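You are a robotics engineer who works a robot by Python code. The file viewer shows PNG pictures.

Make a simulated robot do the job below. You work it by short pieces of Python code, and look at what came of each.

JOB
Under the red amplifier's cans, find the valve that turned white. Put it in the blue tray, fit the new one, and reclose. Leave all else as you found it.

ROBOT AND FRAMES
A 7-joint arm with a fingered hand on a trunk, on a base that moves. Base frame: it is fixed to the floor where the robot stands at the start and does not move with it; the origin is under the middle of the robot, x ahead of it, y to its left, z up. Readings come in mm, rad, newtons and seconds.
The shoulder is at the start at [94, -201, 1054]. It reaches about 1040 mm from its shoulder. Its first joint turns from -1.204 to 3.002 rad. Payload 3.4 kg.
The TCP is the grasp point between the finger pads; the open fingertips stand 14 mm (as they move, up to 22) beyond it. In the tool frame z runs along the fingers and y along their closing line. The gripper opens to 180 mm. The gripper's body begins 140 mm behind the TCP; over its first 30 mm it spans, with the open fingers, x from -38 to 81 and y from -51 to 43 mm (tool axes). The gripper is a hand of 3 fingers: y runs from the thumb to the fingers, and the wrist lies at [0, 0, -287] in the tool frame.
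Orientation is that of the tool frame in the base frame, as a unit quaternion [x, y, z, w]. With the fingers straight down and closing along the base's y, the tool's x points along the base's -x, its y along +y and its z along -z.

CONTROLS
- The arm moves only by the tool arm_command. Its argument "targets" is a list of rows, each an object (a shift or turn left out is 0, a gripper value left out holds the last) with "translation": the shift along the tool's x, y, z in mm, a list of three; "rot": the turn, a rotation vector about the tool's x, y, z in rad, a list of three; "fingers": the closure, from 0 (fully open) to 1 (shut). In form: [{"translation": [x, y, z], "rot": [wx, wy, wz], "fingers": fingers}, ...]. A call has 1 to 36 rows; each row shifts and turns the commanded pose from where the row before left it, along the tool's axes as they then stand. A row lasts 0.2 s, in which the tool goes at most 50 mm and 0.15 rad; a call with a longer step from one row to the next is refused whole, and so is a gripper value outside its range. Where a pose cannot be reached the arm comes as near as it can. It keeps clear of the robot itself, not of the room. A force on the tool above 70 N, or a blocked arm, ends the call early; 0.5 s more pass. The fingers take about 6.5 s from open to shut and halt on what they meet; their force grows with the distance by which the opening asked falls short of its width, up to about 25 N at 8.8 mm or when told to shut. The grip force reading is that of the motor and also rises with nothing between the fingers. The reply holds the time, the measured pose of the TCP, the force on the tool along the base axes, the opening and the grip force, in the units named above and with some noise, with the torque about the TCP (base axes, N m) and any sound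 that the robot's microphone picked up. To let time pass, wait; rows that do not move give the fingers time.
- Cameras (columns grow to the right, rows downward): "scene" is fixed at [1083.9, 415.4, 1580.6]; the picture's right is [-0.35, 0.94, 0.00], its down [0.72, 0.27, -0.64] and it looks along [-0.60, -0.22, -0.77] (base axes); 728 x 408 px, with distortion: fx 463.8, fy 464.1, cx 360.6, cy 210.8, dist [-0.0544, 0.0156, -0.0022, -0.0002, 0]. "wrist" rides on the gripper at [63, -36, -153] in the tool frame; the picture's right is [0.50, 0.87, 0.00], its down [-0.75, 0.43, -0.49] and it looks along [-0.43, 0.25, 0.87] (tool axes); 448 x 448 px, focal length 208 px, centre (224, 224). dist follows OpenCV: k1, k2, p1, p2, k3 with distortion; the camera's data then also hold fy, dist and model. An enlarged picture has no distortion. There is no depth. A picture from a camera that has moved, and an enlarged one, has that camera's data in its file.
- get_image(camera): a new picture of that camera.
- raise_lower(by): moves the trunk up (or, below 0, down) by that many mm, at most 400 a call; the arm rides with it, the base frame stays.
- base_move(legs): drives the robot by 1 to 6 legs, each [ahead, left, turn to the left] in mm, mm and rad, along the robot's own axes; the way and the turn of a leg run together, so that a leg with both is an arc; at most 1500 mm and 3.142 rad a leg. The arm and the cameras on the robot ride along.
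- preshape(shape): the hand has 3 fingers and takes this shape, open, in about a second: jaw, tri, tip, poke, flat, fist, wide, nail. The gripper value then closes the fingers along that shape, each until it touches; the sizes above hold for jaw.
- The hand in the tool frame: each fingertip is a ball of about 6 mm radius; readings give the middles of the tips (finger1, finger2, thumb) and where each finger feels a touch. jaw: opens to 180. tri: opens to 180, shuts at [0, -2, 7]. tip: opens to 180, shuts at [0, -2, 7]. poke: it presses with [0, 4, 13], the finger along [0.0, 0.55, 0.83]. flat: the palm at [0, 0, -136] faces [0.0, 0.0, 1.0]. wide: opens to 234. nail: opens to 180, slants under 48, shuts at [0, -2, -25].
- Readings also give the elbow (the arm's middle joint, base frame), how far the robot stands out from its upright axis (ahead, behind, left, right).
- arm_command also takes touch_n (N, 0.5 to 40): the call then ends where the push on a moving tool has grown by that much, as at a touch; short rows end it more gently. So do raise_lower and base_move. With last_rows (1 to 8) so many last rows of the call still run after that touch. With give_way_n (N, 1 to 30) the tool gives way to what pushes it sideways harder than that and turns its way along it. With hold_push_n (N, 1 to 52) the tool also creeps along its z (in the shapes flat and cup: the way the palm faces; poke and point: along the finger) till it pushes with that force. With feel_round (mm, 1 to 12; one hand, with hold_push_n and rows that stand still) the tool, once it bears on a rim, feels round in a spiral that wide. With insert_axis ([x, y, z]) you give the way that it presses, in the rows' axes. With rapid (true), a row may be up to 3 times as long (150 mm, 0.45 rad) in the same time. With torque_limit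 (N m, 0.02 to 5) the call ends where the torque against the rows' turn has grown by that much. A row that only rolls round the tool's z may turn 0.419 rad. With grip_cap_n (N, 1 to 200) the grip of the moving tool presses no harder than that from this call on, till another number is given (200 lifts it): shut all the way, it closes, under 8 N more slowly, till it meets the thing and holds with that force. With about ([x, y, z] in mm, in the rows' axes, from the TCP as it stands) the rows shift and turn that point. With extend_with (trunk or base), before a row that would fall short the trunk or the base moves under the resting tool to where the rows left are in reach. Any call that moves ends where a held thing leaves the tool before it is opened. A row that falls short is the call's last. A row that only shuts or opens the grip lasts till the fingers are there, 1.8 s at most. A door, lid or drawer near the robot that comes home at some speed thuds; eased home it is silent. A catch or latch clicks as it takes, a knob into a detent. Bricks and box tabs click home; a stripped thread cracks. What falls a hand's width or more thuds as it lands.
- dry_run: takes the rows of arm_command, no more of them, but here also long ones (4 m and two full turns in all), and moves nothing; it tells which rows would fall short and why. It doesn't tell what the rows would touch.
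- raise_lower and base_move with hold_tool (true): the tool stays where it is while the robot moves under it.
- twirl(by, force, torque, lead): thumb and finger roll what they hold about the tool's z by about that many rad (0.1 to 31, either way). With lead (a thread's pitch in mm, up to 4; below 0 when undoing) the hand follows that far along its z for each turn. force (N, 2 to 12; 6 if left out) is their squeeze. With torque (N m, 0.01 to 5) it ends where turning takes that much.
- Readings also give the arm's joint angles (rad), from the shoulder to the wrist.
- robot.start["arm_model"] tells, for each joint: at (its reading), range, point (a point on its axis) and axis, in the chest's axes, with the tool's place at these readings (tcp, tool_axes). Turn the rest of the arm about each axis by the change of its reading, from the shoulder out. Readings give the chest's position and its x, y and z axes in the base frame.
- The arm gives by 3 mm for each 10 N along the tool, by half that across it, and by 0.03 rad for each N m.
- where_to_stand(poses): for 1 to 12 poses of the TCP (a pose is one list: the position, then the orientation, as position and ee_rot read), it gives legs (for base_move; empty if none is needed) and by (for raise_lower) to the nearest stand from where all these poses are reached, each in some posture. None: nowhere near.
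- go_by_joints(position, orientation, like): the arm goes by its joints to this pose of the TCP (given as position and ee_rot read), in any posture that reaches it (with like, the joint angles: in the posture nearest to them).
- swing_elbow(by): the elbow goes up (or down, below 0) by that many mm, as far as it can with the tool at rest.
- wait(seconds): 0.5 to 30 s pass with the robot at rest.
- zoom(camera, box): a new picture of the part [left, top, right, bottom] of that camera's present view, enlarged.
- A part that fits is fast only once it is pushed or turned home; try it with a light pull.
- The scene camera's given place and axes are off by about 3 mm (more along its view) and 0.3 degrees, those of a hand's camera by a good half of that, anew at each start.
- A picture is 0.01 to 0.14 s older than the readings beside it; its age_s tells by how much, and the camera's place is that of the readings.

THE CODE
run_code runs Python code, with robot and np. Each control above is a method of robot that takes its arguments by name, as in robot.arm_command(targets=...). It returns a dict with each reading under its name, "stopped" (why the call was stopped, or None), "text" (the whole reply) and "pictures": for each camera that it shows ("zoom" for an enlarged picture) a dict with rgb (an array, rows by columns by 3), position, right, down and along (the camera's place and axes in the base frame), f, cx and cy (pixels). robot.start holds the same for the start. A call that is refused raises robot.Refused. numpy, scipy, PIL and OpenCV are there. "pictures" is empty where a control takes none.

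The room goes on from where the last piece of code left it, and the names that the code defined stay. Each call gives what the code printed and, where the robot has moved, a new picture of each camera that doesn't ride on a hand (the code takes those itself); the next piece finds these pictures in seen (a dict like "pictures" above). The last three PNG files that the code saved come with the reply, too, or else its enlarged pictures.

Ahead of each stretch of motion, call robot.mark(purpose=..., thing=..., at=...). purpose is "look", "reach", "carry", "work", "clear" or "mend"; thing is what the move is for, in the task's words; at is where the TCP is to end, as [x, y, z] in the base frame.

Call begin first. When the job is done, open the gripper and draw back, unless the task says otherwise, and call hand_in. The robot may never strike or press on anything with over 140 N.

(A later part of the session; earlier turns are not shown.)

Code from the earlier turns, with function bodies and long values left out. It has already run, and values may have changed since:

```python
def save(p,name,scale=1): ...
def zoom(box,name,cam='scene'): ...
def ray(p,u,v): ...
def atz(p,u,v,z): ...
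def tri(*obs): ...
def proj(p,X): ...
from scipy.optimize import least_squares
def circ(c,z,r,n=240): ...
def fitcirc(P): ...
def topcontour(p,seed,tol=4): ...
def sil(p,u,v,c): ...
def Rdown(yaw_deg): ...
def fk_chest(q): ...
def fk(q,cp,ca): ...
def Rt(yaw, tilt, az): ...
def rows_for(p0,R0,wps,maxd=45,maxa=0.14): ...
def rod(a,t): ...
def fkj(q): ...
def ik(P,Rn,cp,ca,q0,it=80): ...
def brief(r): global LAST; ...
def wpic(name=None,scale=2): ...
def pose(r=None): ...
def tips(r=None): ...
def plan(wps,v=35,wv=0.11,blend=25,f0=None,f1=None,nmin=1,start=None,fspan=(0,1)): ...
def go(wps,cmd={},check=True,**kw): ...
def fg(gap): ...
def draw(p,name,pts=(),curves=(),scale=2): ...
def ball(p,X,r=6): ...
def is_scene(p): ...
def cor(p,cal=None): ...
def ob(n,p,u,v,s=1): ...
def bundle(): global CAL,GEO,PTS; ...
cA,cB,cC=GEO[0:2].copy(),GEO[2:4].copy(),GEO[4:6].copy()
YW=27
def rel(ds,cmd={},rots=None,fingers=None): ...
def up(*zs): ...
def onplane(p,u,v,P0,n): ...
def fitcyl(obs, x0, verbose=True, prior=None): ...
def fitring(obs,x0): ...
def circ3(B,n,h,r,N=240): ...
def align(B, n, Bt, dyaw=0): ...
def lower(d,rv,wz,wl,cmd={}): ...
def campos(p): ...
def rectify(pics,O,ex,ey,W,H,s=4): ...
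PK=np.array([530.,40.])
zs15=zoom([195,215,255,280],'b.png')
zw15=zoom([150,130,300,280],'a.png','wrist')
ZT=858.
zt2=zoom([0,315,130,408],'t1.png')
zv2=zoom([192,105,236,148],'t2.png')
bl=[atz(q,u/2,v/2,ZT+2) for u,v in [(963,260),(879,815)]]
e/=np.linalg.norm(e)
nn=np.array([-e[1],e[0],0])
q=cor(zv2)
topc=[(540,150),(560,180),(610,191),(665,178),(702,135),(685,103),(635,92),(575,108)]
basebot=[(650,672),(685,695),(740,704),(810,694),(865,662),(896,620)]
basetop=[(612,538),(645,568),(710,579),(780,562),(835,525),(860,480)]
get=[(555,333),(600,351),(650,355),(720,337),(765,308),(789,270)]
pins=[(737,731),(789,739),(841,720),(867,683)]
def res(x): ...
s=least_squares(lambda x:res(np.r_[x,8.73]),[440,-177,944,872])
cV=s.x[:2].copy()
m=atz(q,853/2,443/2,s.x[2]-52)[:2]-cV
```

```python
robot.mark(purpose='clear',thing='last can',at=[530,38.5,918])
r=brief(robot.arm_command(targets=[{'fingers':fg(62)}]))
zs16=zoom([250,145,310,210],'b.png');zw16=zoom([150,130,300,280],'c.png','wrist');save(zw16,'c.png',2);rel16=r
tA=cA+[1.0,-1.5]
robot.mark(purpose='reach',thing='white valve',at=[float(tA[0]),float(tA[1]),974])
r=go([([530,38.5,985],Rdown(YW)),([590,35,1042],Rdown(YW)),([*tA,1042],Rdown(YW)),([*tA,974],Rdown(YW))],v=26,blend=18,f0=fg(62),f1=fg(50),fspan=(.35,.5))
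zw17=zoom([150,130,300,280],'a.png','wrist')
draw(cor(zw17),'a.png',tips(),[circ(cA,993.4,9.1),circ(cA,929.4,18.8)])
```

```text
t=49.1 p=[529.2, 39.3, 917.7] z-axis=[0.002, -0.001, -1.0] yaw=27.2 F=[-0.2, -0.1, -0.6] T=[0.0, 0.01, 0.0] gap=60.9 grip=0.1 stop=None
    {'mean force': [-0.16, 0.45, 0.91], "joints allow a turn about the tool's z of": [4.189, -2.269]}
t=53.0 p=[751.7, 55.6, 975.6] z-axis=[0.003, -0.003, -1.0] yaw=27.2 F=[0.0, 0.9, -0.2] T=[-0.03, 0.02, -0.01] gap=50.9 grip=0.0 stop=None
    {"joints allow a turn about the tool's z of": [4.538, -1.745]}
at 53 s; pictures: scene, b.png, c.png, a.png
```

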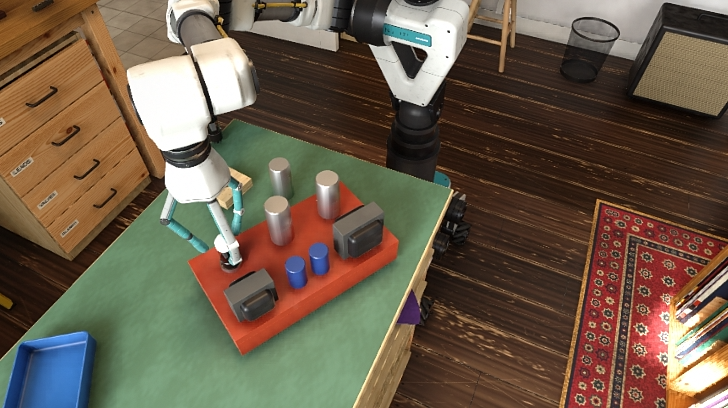

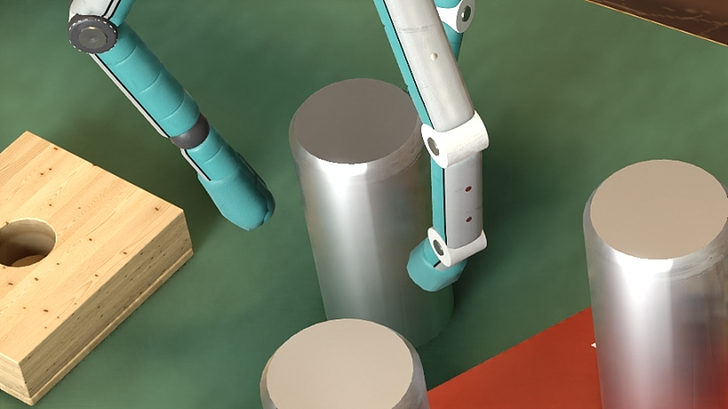

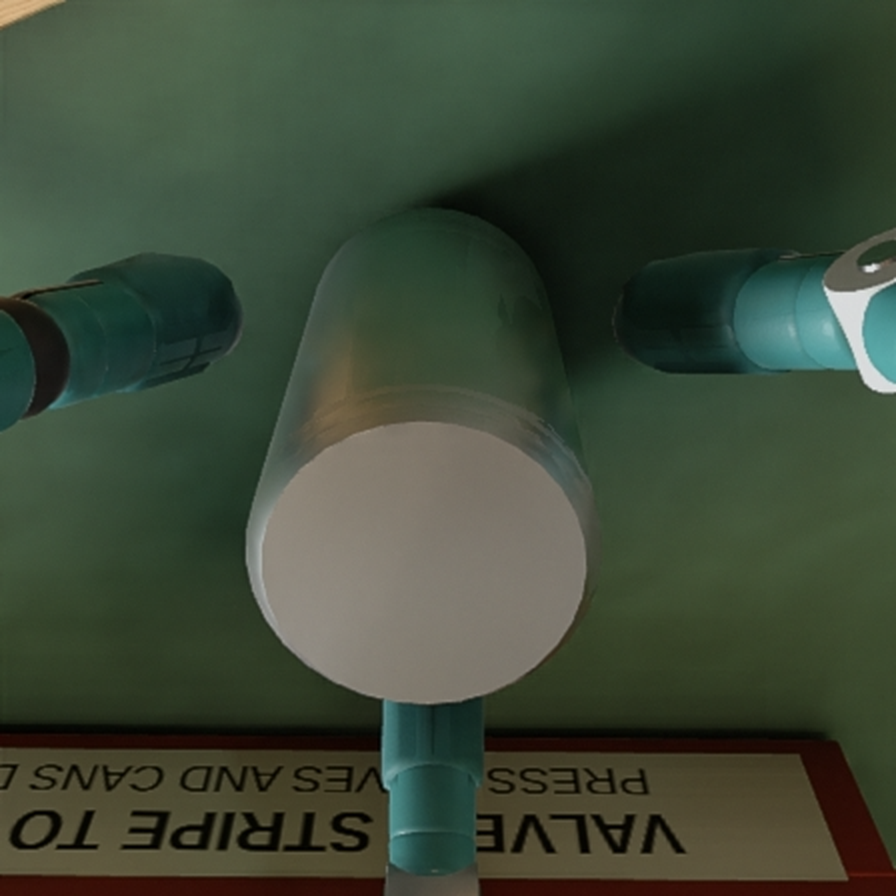

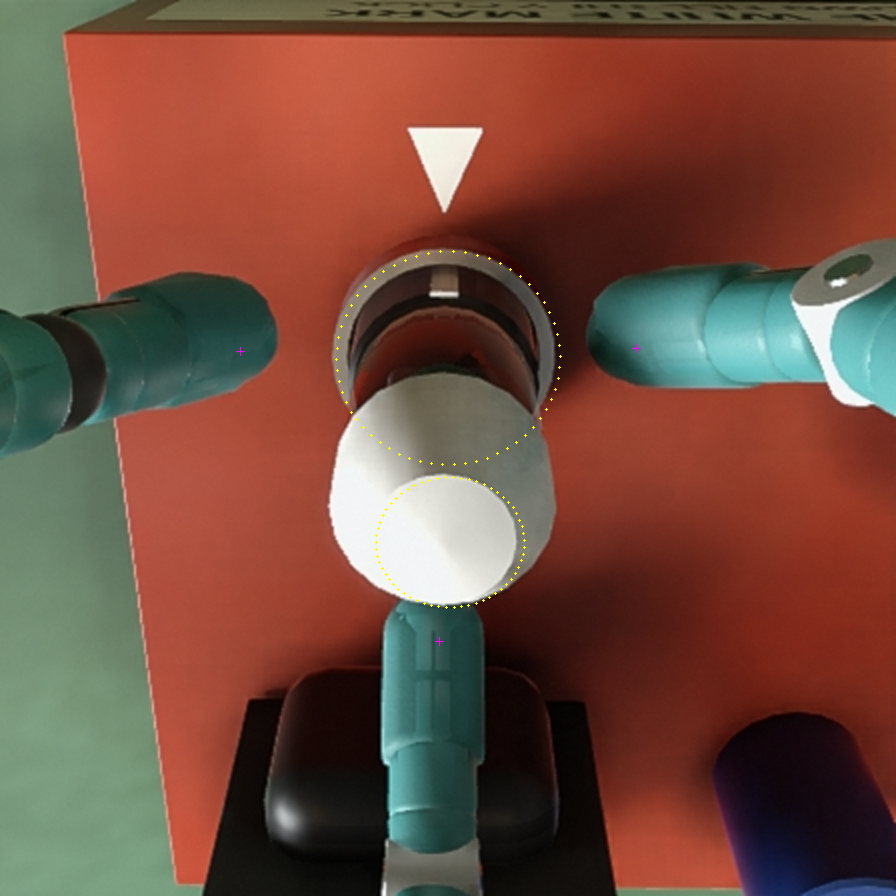

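```python
robot.mark(purpose='reach',thing='white valve',at=[751,56.2,975])
r=brief(robot.arm_command(targets=[{'translation':[0.4,0.9,0.5],'fingers':fg(42)},{'fingers':fg(22.5)}]))
print(r['fingertips'])
zw18=zoom([150,130,300,280],'a.png','wrist');save(zw18,'a.png',2);r18=r
robot.mark(purpose='work',thing='white valve',at=[751,56.2,1012])
r=rel(up(1.5,2,2.5,3,4,5,6,8,5))
print(r['fingertips'])
zs19=zoom([190,205,255,280],'b.png');save(zs19,'b.png',2)
zw19=zoom([150,130,300,280],'c.png','wrist');save(zw19,'c.png',2)
```

```text
t=55.0 p=[752.2, 57.1, 974.0] z-axis=[0.002, -0.001, -1.0] yaw=27.2 F=[0.2, 0.2, 0.9] T=[0.04, 0.01, 0.02] gap=31.0 grip=16.8 stop=None
    {'touch': [[13.6, 7.0, 6.1], [-13.0, 7.9, 6.0], [0.1, -13.9, 5.6]], "joints allow a turn about the tool's z of": [4.538, -1.745]}
[[15.5, 8.2, 5.6], [-15.9, 9.2, 6.0], [0.6, -16.9, 5.2]]
t=57.2 p=[751.3, 55.4, 1011.2] z-axis=[0.002, -0.001, -1.0] yaw=27.2 F=[0.3, -0.3, 0.0] T=[-0.01, -0.03, 0.0] gap=28.9 grip=13.4 stop=None
    {'touch': [[13.3, 6.8, 6.5], [-12.9, 8.1, 5.9], [0.0, -13.8, 6.2]], "joints allow a turn about the tool's z of": [4.538, -1.745], 'heard': 'pop'}
[[15.9, 9.0, 6.0], [-15.9, 9.2, 6.0], [0.1, -18.3, 5.2]]
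at 57 s; pictures: scene, a.png, b.png, c.png
```

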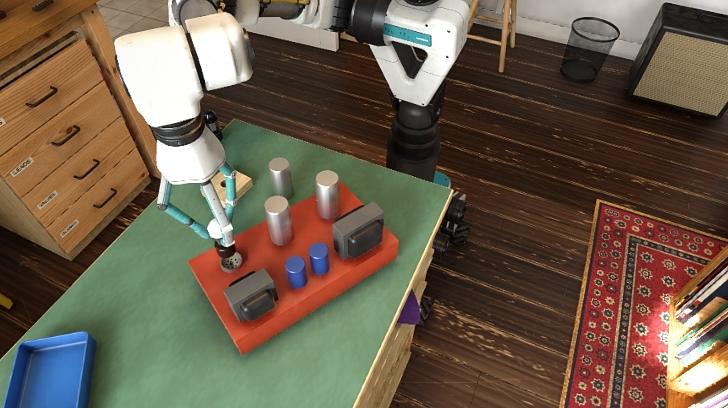

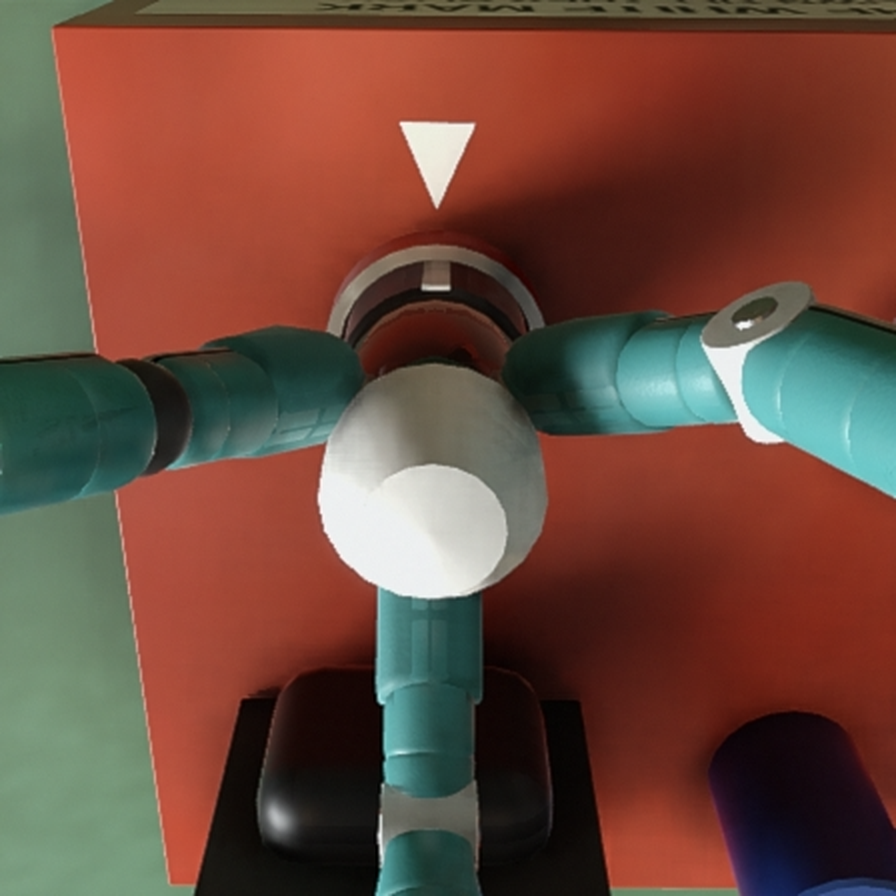

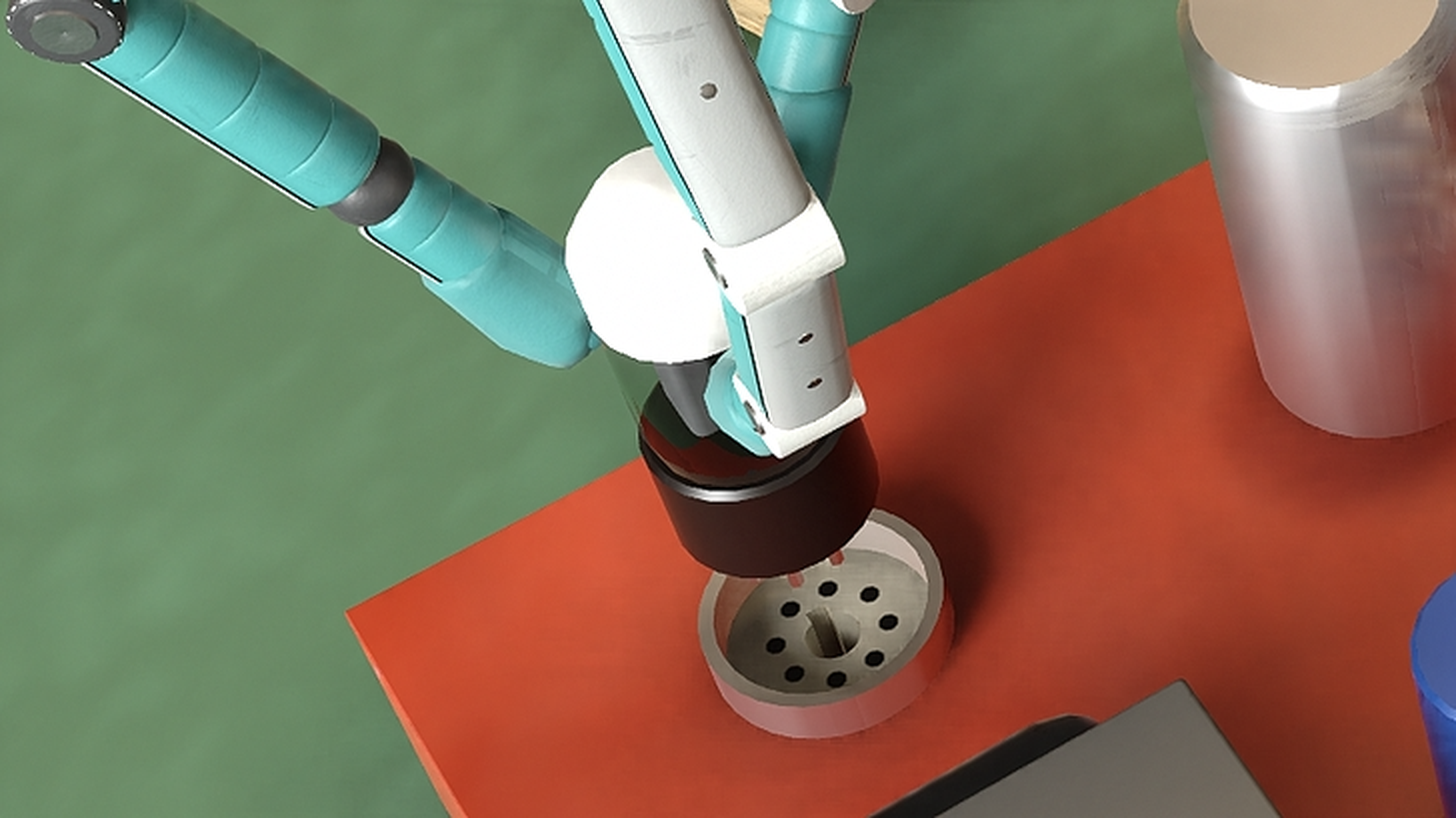

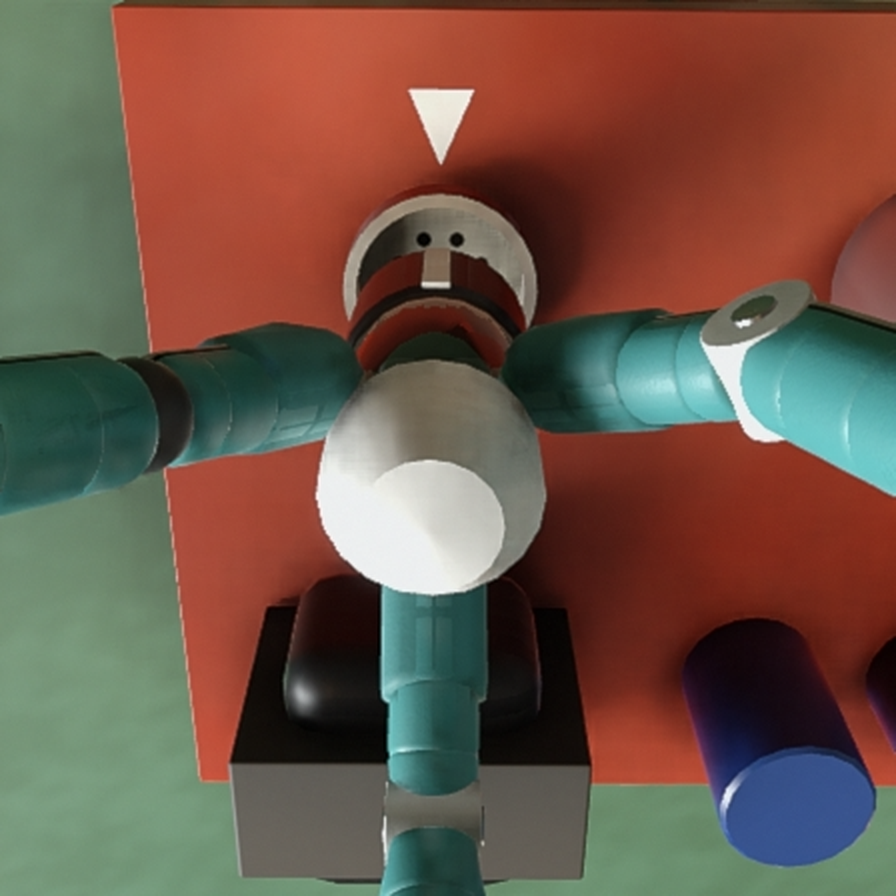

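```python
p,Rm=pose();q=cor(zs19)
for nm,uv in dict(knuckle=(68,18),dip=(372,180),tipend=(575,362),padback=(425,280)).items():
    X=onplane(q,uv[0]/2,uv[1]/2,p,Rm.apply([1,0,0]));print(nm,Rm.inv().apply(X-p))
sk=[atz(q,u/2,v/2,921) for u,v in [(827,588),(869,594),(888,622),(875,658),(836,679),(794,674),(775,645),(790,609)]];print('socket',fitcirc(sk))
K1=np.array([931.6,-109.5]);te=np.array([.837,.547]);tn=np.array([.547,-.837])
rimpts=np.array([[*(K1+a*te+b_*tn),893] for a,b_ in [(a,b_) for a in range(0,161,2) for b_ in (0,109)]+[(a,b_) for b_ in range(0,110,2) for a in (0,150)]])
def trayp(el,az,s,c,dz=0):
    Rn=Rt(az-30,90-el,az);pin=np.r_[K1+s*te+c*tn,861+9.7*np.cos(np.radians(el))+dz]
    return pin-Rn.apply([0,0,65]),Rn
def clear(P,Rn,gap):
    out=[]
    for a in (30,150,270):
        u=np.array([np.cos(np.radians(a)),np.sin(np.radians(a)),0]);t=u*(gap/2+6)+[0,0,7];k=u*(66+(gap-29)*.22)+[0,0,-55]
        L=P+Rn.apply(np.linspace(t,k,30));out.append(np.linalg.norm(L[:,None]-rimpts[None],axis=2).min()-8.5)
    return min(out)
for el in (32,36,40):
  for az in (15,25,33):
    P,Rn=trayp(el,az,112,58 if az<30 else 54.5)
    t=robot.dry_run(targets=rows_for(p,Rm,[([850,-60,1015],Rt(15,20,az)),(P+[0,0,45],Rn),(P,Rn)],2000,4))['text']
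    print(el,az,P,round(clear(P,Rn,29),1),round(clear(P,Rn,44),1),t.split('\n')[0][:110])
W19=wpic('w.png')
```

```text
knuckle [ -0.   -64.15 -66.57]
dip [ -0.   -35.57 -28.44]
tipend [ -0.   -19.04  16.04]
padback [ -0.   -34.48  -5.72]
socket (array([750.62,  57.28]), np.float64(8.72775597204886))
32 15 [1003.83 -111.05  903.67] -4.5 -7.7 every row is in reach
32 25 [1007.11 -120.08  903.67] -1.3 -4.6 every row is in reach
32 33 [1008.93 -123.87  903.67] 1.6 -1.2 every row is in reach
36 15 [1006.28 -110.39  907.05] 0.5 -3.6 every row is in reach
36 25 [1009.41 -119.01  907.05] 4.6 0.9 every row is in reach
36 33 [1011.05 -122.49  907.05] 8.2 4.8 would fall short: row 2, 3 (row 2: the arm is stretched; short by 26.0 mm and 0.087 rad; the last pose is in r
40 15 [1008.97 -109.67  910.21] 5.3 0.9 every row is in reach
40 25 [1011.94 -117.83  910.21] 10.0 5.9 every row is in reach
40 33 [1013.4  -120.97  910.21] 13.8 9.9 would fall short: row 2, 3 (row 2: the arm is stretched; short by 55.0 mm and 0.175 rad; the last pose is in r
at 57 s; pictures: scene, w.png
```

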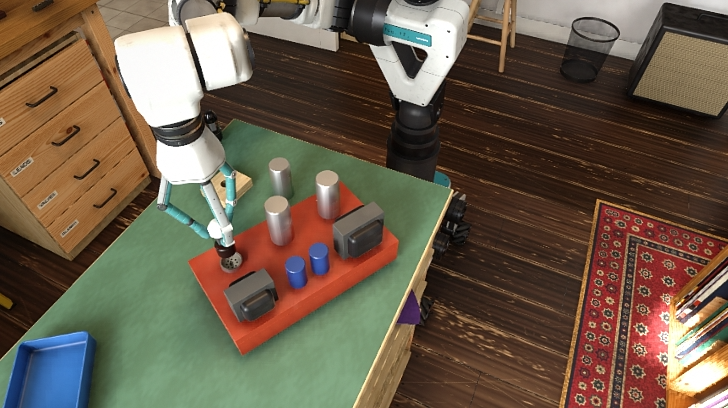

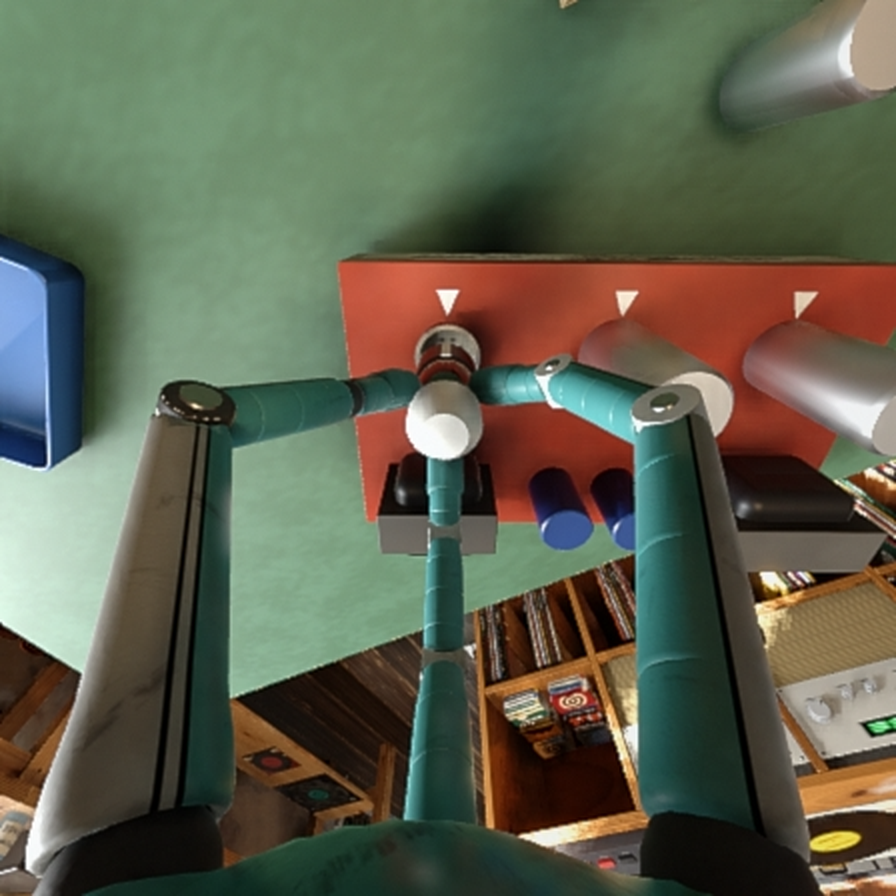

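```python
for uv in [(45,273),(49,473)]:
    X=atz(cor(W19),uv[0]/2,uv[1]/2,893);print(X,(X[:2]-K1)@te,(X[:2]-K1)@tn)
for uv in [(83,280),(80,445)]:
    X=atz(cor(W19),uv[0]/2,uv[1]/2,860);print(X,(X[:2]-K1)@te,(X[:2]-K1)@tn)
def clear(P,Rn,gap):
    out=[]
    for a in (30,150,270):
        u=np.array([np.cos(np.radians(a)),np.sin(np.radians(a)),0]);t=u*(gap/2+6)+[0,0,9];dd=u*(36.5+(gap-29)*.4)+[0,0,-24];k=u*(64+(gap-29)*.22)+[0,0,-64]
        L=P+Rn.apply(np.r_[np.linspace(t,dd,15),np.linspace(dd,k,20)]);out.append(np.linalg.norm(L[:,None]-rimpts[None],axis=2).min()-8.5)
    return min(out)
for el in (30,33,36):
  for az in (25,30):
   for s_ in (112,120):
    P,Rn=trayp(el,az,s_,63 if az<30 else 58)
    t=robot.dry_run(targets=rows_for(p,Rm,[([850,-60,1015],Rt(15,20,az)),(P+[0,0,45],Rn),(P,Rn)],2000,4))['text']
    print(el,az,s_,P,round(clear(P,Rn,29),1),round(clear(P,Rn,44),1),t.split('\n')[0][:110])
```

```text
[ 935.33 -111.17  893.  ] 2.2095799099150013 3.435407674781375
[1068.15  -25.19  893.  ] 160.4164718065155 4.124076718381773
[ 944.62 -107.44  860.  ] 12.02609002885348 5.401626594755199
[1063.38  -30.04  860.  ] 153.76571484499442 5.572292445097812
30 25 112 [1008.79 -124.76  901.9 ] 0.5 -1.9 every row is in reach
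30 25 120 [1015.48 -120.38  901.9 ] 1.6 -1.5 every row is in reach
30 30 112 [1008.32 -124.93  901.9 ] 1.0 -1.1 every row is in reach
30 30 120 [1015.02 -120.55  901.9 ] 2.5 -0.2 every row is in reach
33 25 112 [1010.4  -124.01  904.54] 6.0 3.3 every row is in reach
33 25 120 [1017.09 -119.63  904.54] 6.8 3.3 every row is in reach
33 30 112 [1009.86 -124.04  904.54] 6.6 4.4 every row is in reach
33 30 120 [1016.56 -119.66  904.54] 8.1 4.8 every row is in reach
36 25 112 [1012.15 -123.19  907.05] 11.4 7.8 every row is in reach
36 25 120 [1018.84 -118.81  907.05] 11.6 7.8 every row is in reach
36 30 112 [1011.53 -123.08  907.05] 12.2 9.3 would fall short: row 2 (row 2: the arm is stretched; short by 7.0 mm and 0.017 rad; another posture of the ar
36 30 120 [1018.23 -118.7   907.05] 13.0 9.3 would fall short: row 2, 3 (row 2: the arm is stretched; short by 20.0 mm and 0.07 rad; the last pose is in re
at 57 s; pictures: scene
```

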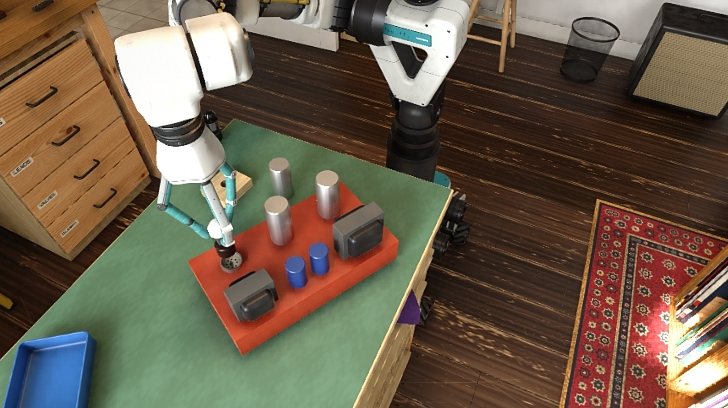

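```python
PT_,RT_=trayp(35,25,118,64)
robot.mark(purpose='carry',thing='white valve',at=[float(x) for x in PT_])
r=go([([800,-5,1020],Rt(18,15,25)),([950,-100,990],Rt(0,48,25)),(PT_+[-3,0,50],RT_),(PT_+[0,0,16],RT_)],v=28,wv=0.1,blend=20)
print(r['joint angles'],r['elbow'])
zs20=zoom([0,270,150,408],'b.png');save(zs20,'b.png',2)
W20=wpic('w.png')
draw(cor(W20),'w.png',[],[np.repeat(rimpts,2,0)])
```

```text
t=61.7 p=[1017.3, -120.9, 921.6] z-axis=[0.74, 0.348, -0.576] yaw=-20.1 F=[-0.5, 0.4, 0.7] T=[-0.01, -0.01, 0.02] gap=28.9 grip=13.3 stop=None
    {'touch': [[11.6, 6.9, 5.7], [-12.5, 6.6, 6.0], [0.8, -14.6, 5.7]], "joints allow a turn about the tool's z of": [4.712, -1.571]}
[1.838, 0.424, -1.41, 0.763, 1.74, -0.773, -1.391] [428.4, -192.8, 1071.5]
at 62 s; pictures: scene, b.png, w.png
```

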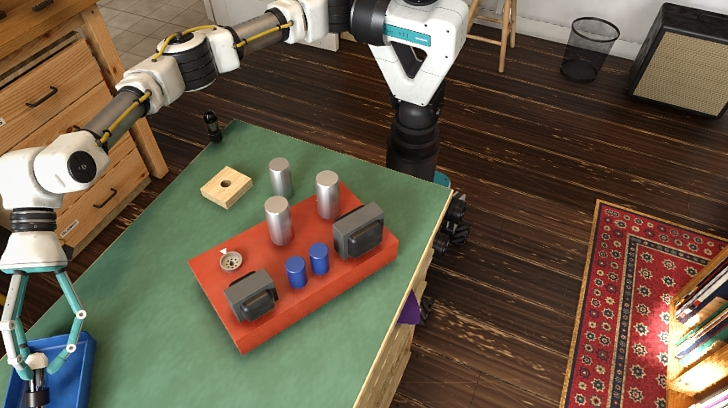

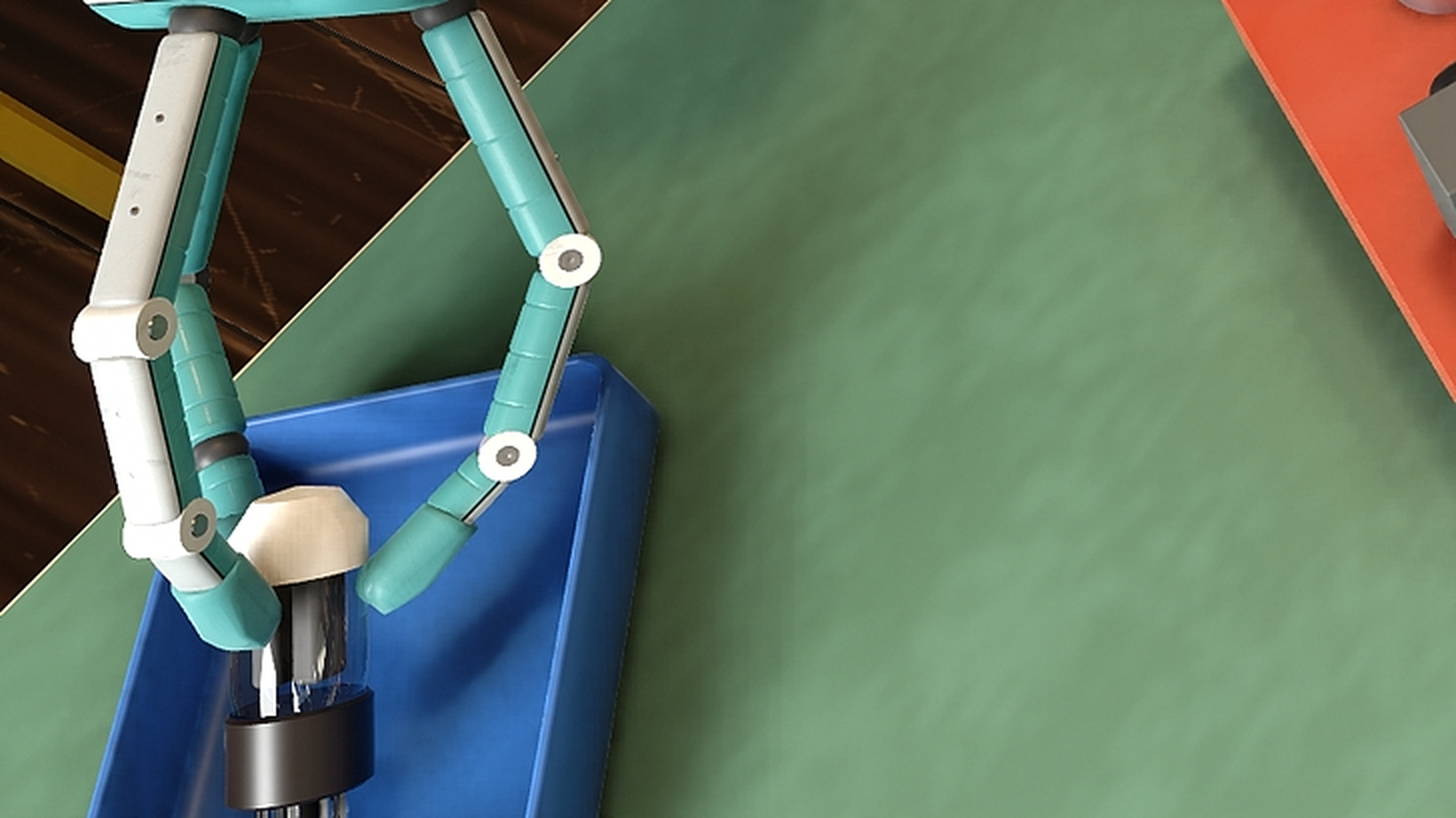

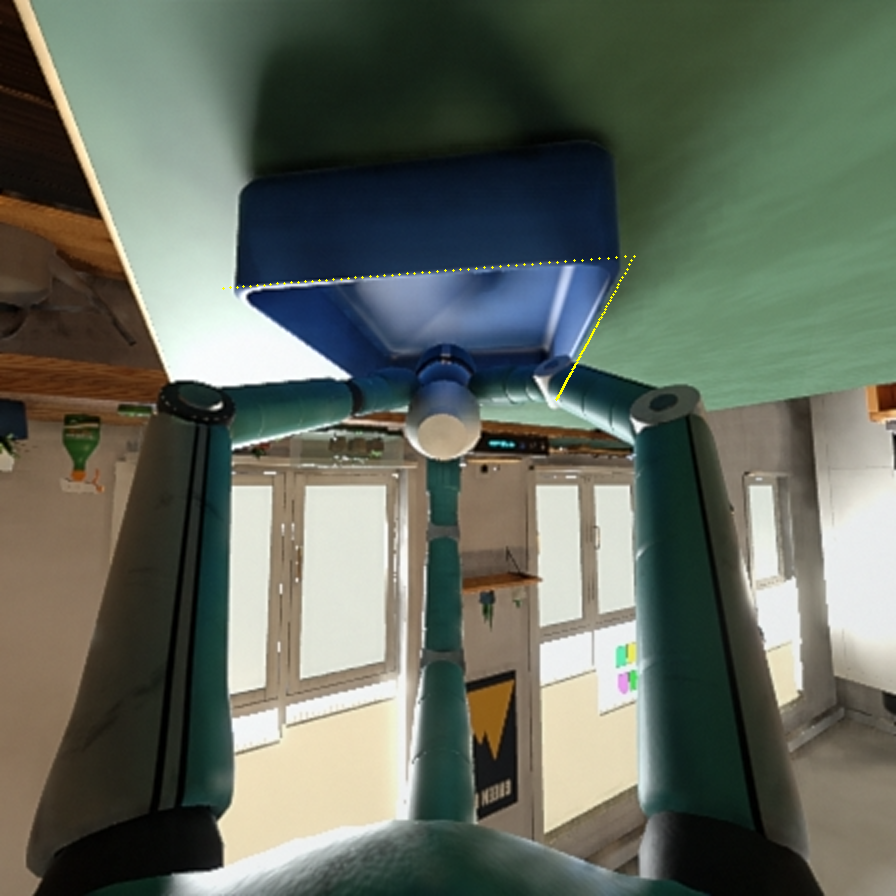

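```python
r=rel(up(-4,-4,-3,-2,-2,-2,-1.5,-1.5,-1),cmd={'touch_n':2})
W21=wpic('w.png')
zs21=zoom([0,300,130,408],'b.png');save(zs21,'b.png',2)
```

```text
t=64.0 p=[1016.0, -120.5, 904.8] z-axis=[0.742, 0.347, -0.574] yaw=-20.4 F=[0.0, -0.5, 0.6] T=[0.01, -0.05, -0.01] gap=28.9 grip=15.7 stop=stopped in row 9: the force on the tool changed by as much as was asked; the commanded pose now lies on the row's line, as far along as the tool got
    {'touch': [[13.6, 6.6, 6.7], [-13.1, 6.8, 6.0], [-0.8, -14.1, 6.6]], "joints allow a turn about the tool's z of": [4.712, -1.571], 'stopped in row 9': "the force on the tool changed by as much as was asked; the commanded pose now lies on the row's line, as far along as the tool got"}
at 64 s; pictures: scene, w.png, b.png
```

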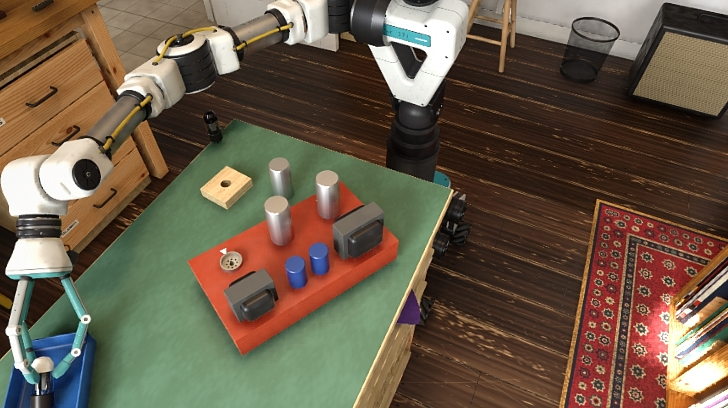

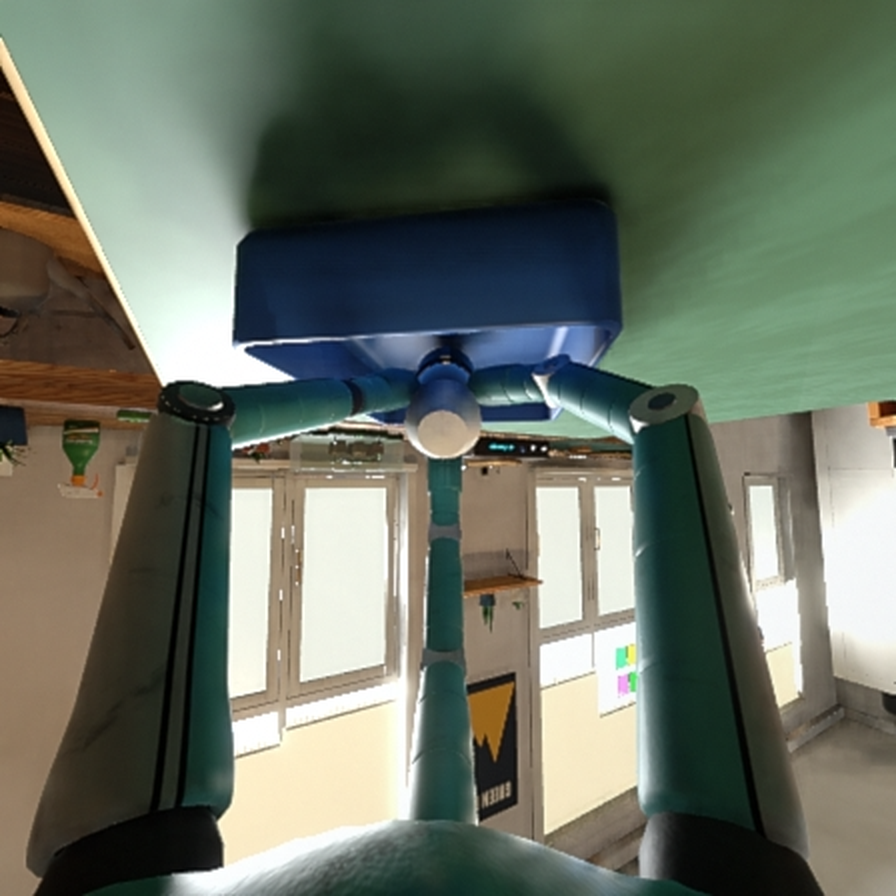

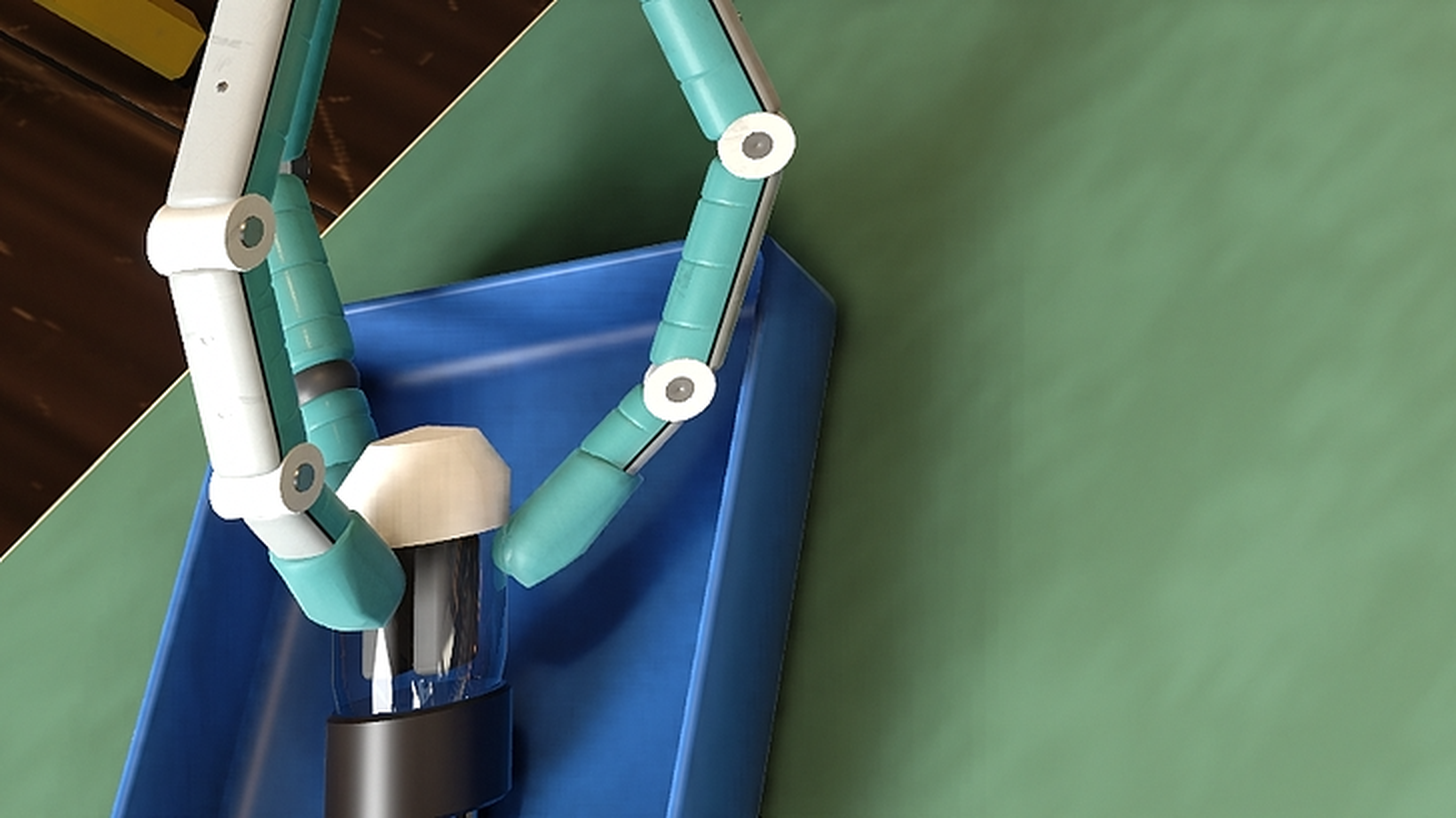

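```python
robot.mark(purpose='clear',thing='white valve',at=[1016,-120.5,905])
r=brief(robot.arm_command(targets=[{'fingers':fg(33)},{'fingers':fg(37)},{'fingers':fg(46)}]))
zs21=zoom([0,300,130,408],'b.png');save(zs21,'b.png',2)
YV=143.5-210
for z in (990,975):
    wps=[(PT_+[-25,-10,45],RT_),([900,-150,1010],Rt(-15,38,20)),([640,-175,1005],Rdown(-50)),([*cV,z],Rdown(YV))]
    rows=plan(wps,v=36,wv=0.11,blend=25);print(len(rows),robot.dry_run(targets=rows+[{'translation':[0,0,z-905]}])['text'])
```

```text
t=65.9 p=[1016.0, -120.6, 904.9] z-axis=[0.739, 0.347, -0.577] yaw=-20.2 F=[0.8, -1.0, 0.7] T=[0.0, 0.07, 0.02] gap=45.0 grip=0.1 stop=None
    {'mean force': [0.01, -0.19, 0.32], 'touch': [[53.0, 31.5, -24.3], None, None], "joints allow a turn about the tool's z of": [4.712, -1.571]}
20 every row is in reach
fingertips at the last pose, as now bent (base frame): [[440.0, -152.0, 897.0], [459.0, -199.0, 897.0], [409.0, -193.0, 897.0]]
20 every row is in reach
fingertips at the last pose, as now bent (base frame): [[439.0, -152.0, 897.0], [459.0, -199.0, 897.0], [409.0, -193.0, 897.0]]
at 66 s; pictures: scene, b.png
```

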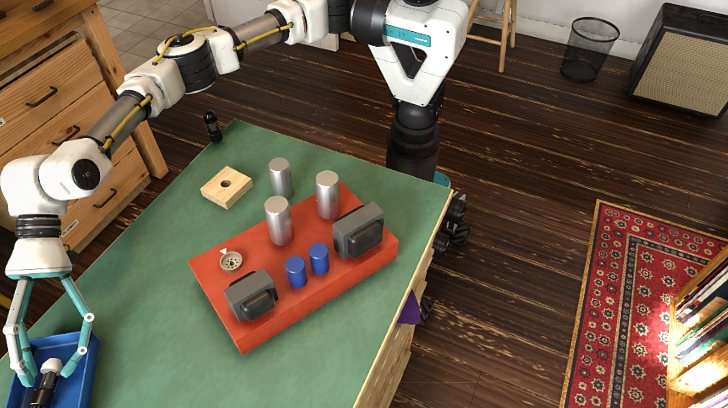

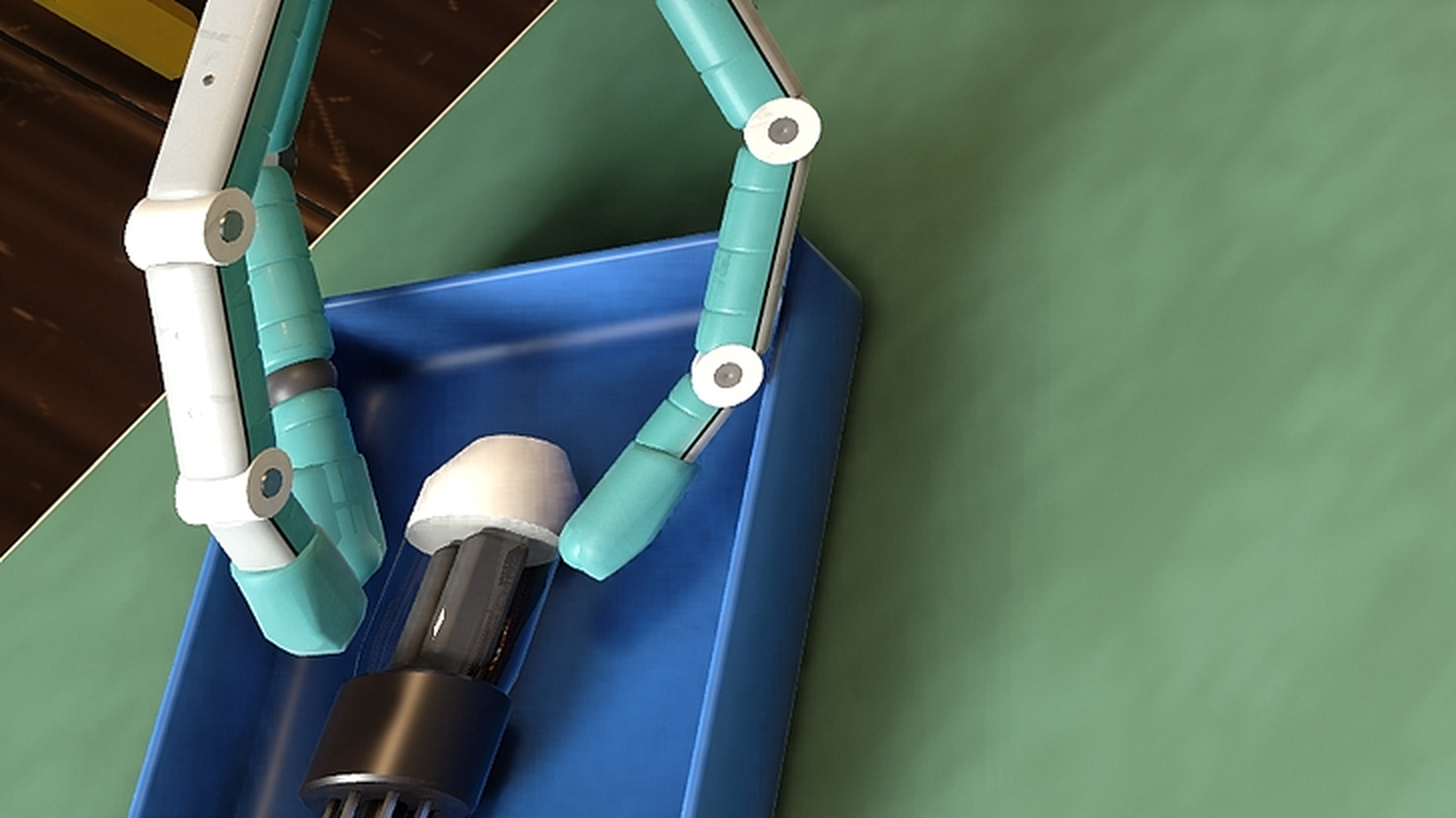

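```python
robot.mark(purpose='reach',thing='new valve',at=[float(cV[0]),float(cV[1]),923])
p,Rm=pose()
wps=[(p+[-10,-6,45],RT_),([900,-150,1010],Rt(-15,38,20)),([640,-175,1005],Rdown(-50)),([*(cV+[25,0]),992],Rdown(YV)),([*cV,975],Rdown(YV))]
r=go(wps,v=34,wv=0.105,blend=22,f0=fg(46),f1=fg(58),fspan=(.2,.3))
print(r['joint angles'],r['elbow'])
zw22=zoom([150,130,300,280],'a.png','wrist')
draw(cor(zw22),'a.png',tips(),[circ(cV,942,9.1),circ(cV,890.4,15.3)])
zs22=zoom([180,85,250,150],'b.png');draw(cor(zs22),'b.png',tips(),[circ(cV,942,9.1),circ(cV,890.4,15.3)])
```

```text
t=71.6 p=[436.3, -181.2, 975.3] z-axis=[0.001, -0.006, -1.0] yaw=-66.4 F=[-0.1, 0.6, -0.6] T=[0.0, 0.02, 0.0] gap=57.1 grip=0.1 stop=None
    {"joints allow a turn about the tool's z of": [2.443, -3.491]}
[2.578, 1.258, -1.74, 2.25, 2.1, -1.852, 0.497] [150.3, -381.1, 1152.8]
at 72 s; pictures: scene, a.png, b.png
```

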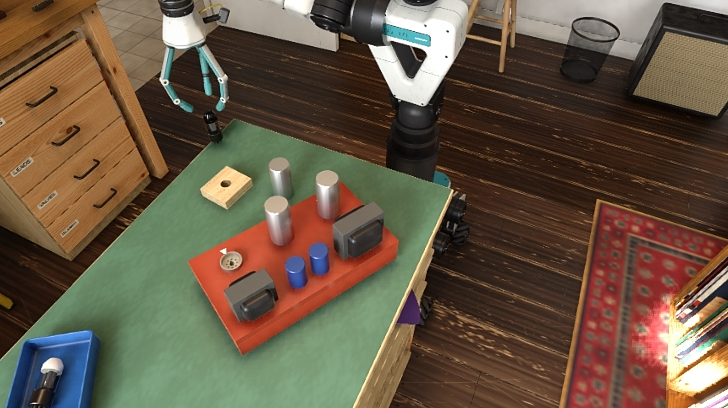

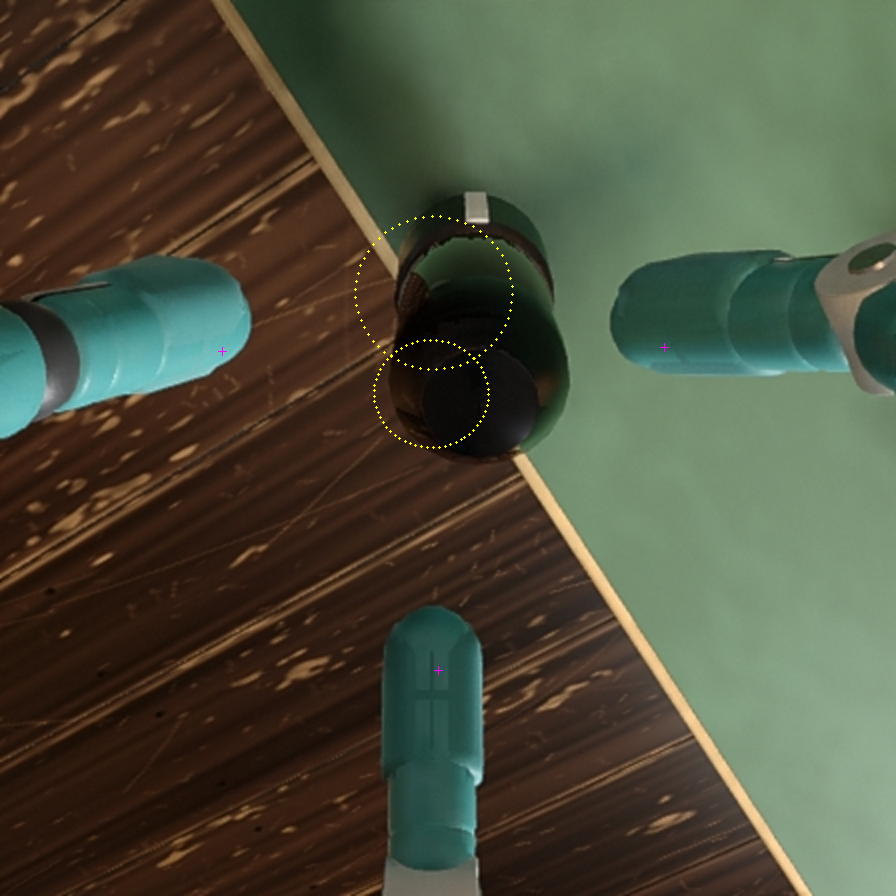

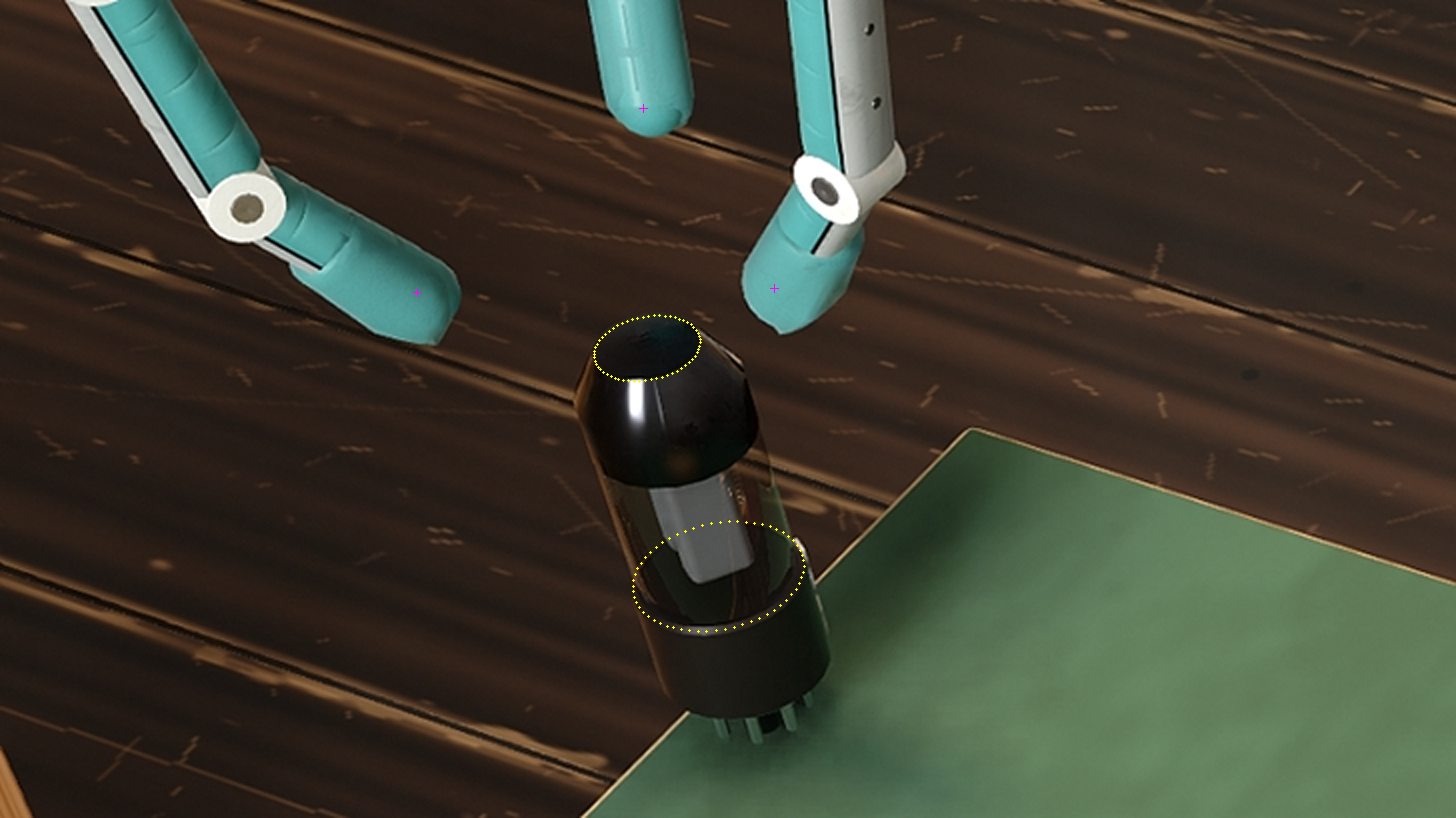

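```python
def gam(p,g=.5):
    q=dict(p);q['rgb']=(255*(np.asarray(p['rgb'])/255.)**g).astype(np.uint8);return q
X,e=tri((cor(zw22),481/2,400/2),(cor(zs22),648/2,348/2));print(X,e)
draw(gam(cor(zw22)),'a.png',[],[circ(X,X[2],9.1),circ(X,X[2]-51.8,15.3)])
m=atz(cor(zw22),477/2,221/2,X[2]-52)-X;print('stripe',np.degrees(np.arctan2(m[1],m[0])),np.linalg.norm(m[:2]))
# reference: old valve in the grip, in the camera's own axes
def incam(p,X): return np.stack([p['right'],p['down'],p['along']])@(X-p['position'])
ref=incam(cor(zw18),atz(cor(zw18),434/2,531/2,993.4));print(ref,incam(cor(zw22),X))
q=cor(zw22);dd=np.stack([q['right'],q['down'],q['along']],1)@(incam(q,X)-ref);print('shift',dd,pose()[0]+dd)
```

```text
[ 439.91 -177.15  946.6 ] [np.float64(1.1638341751375587), np.float64(1.1638341751376309)]
stripe 140.69397976859554 15.636955689640407
[ -0.97  -3.7  151.32] [  5.61 -24.1  193.33]
shift [  6.3    3.4  -46.62] [ 442.6  -177.8   928.68]
at 72 s; pictures: a.png
```

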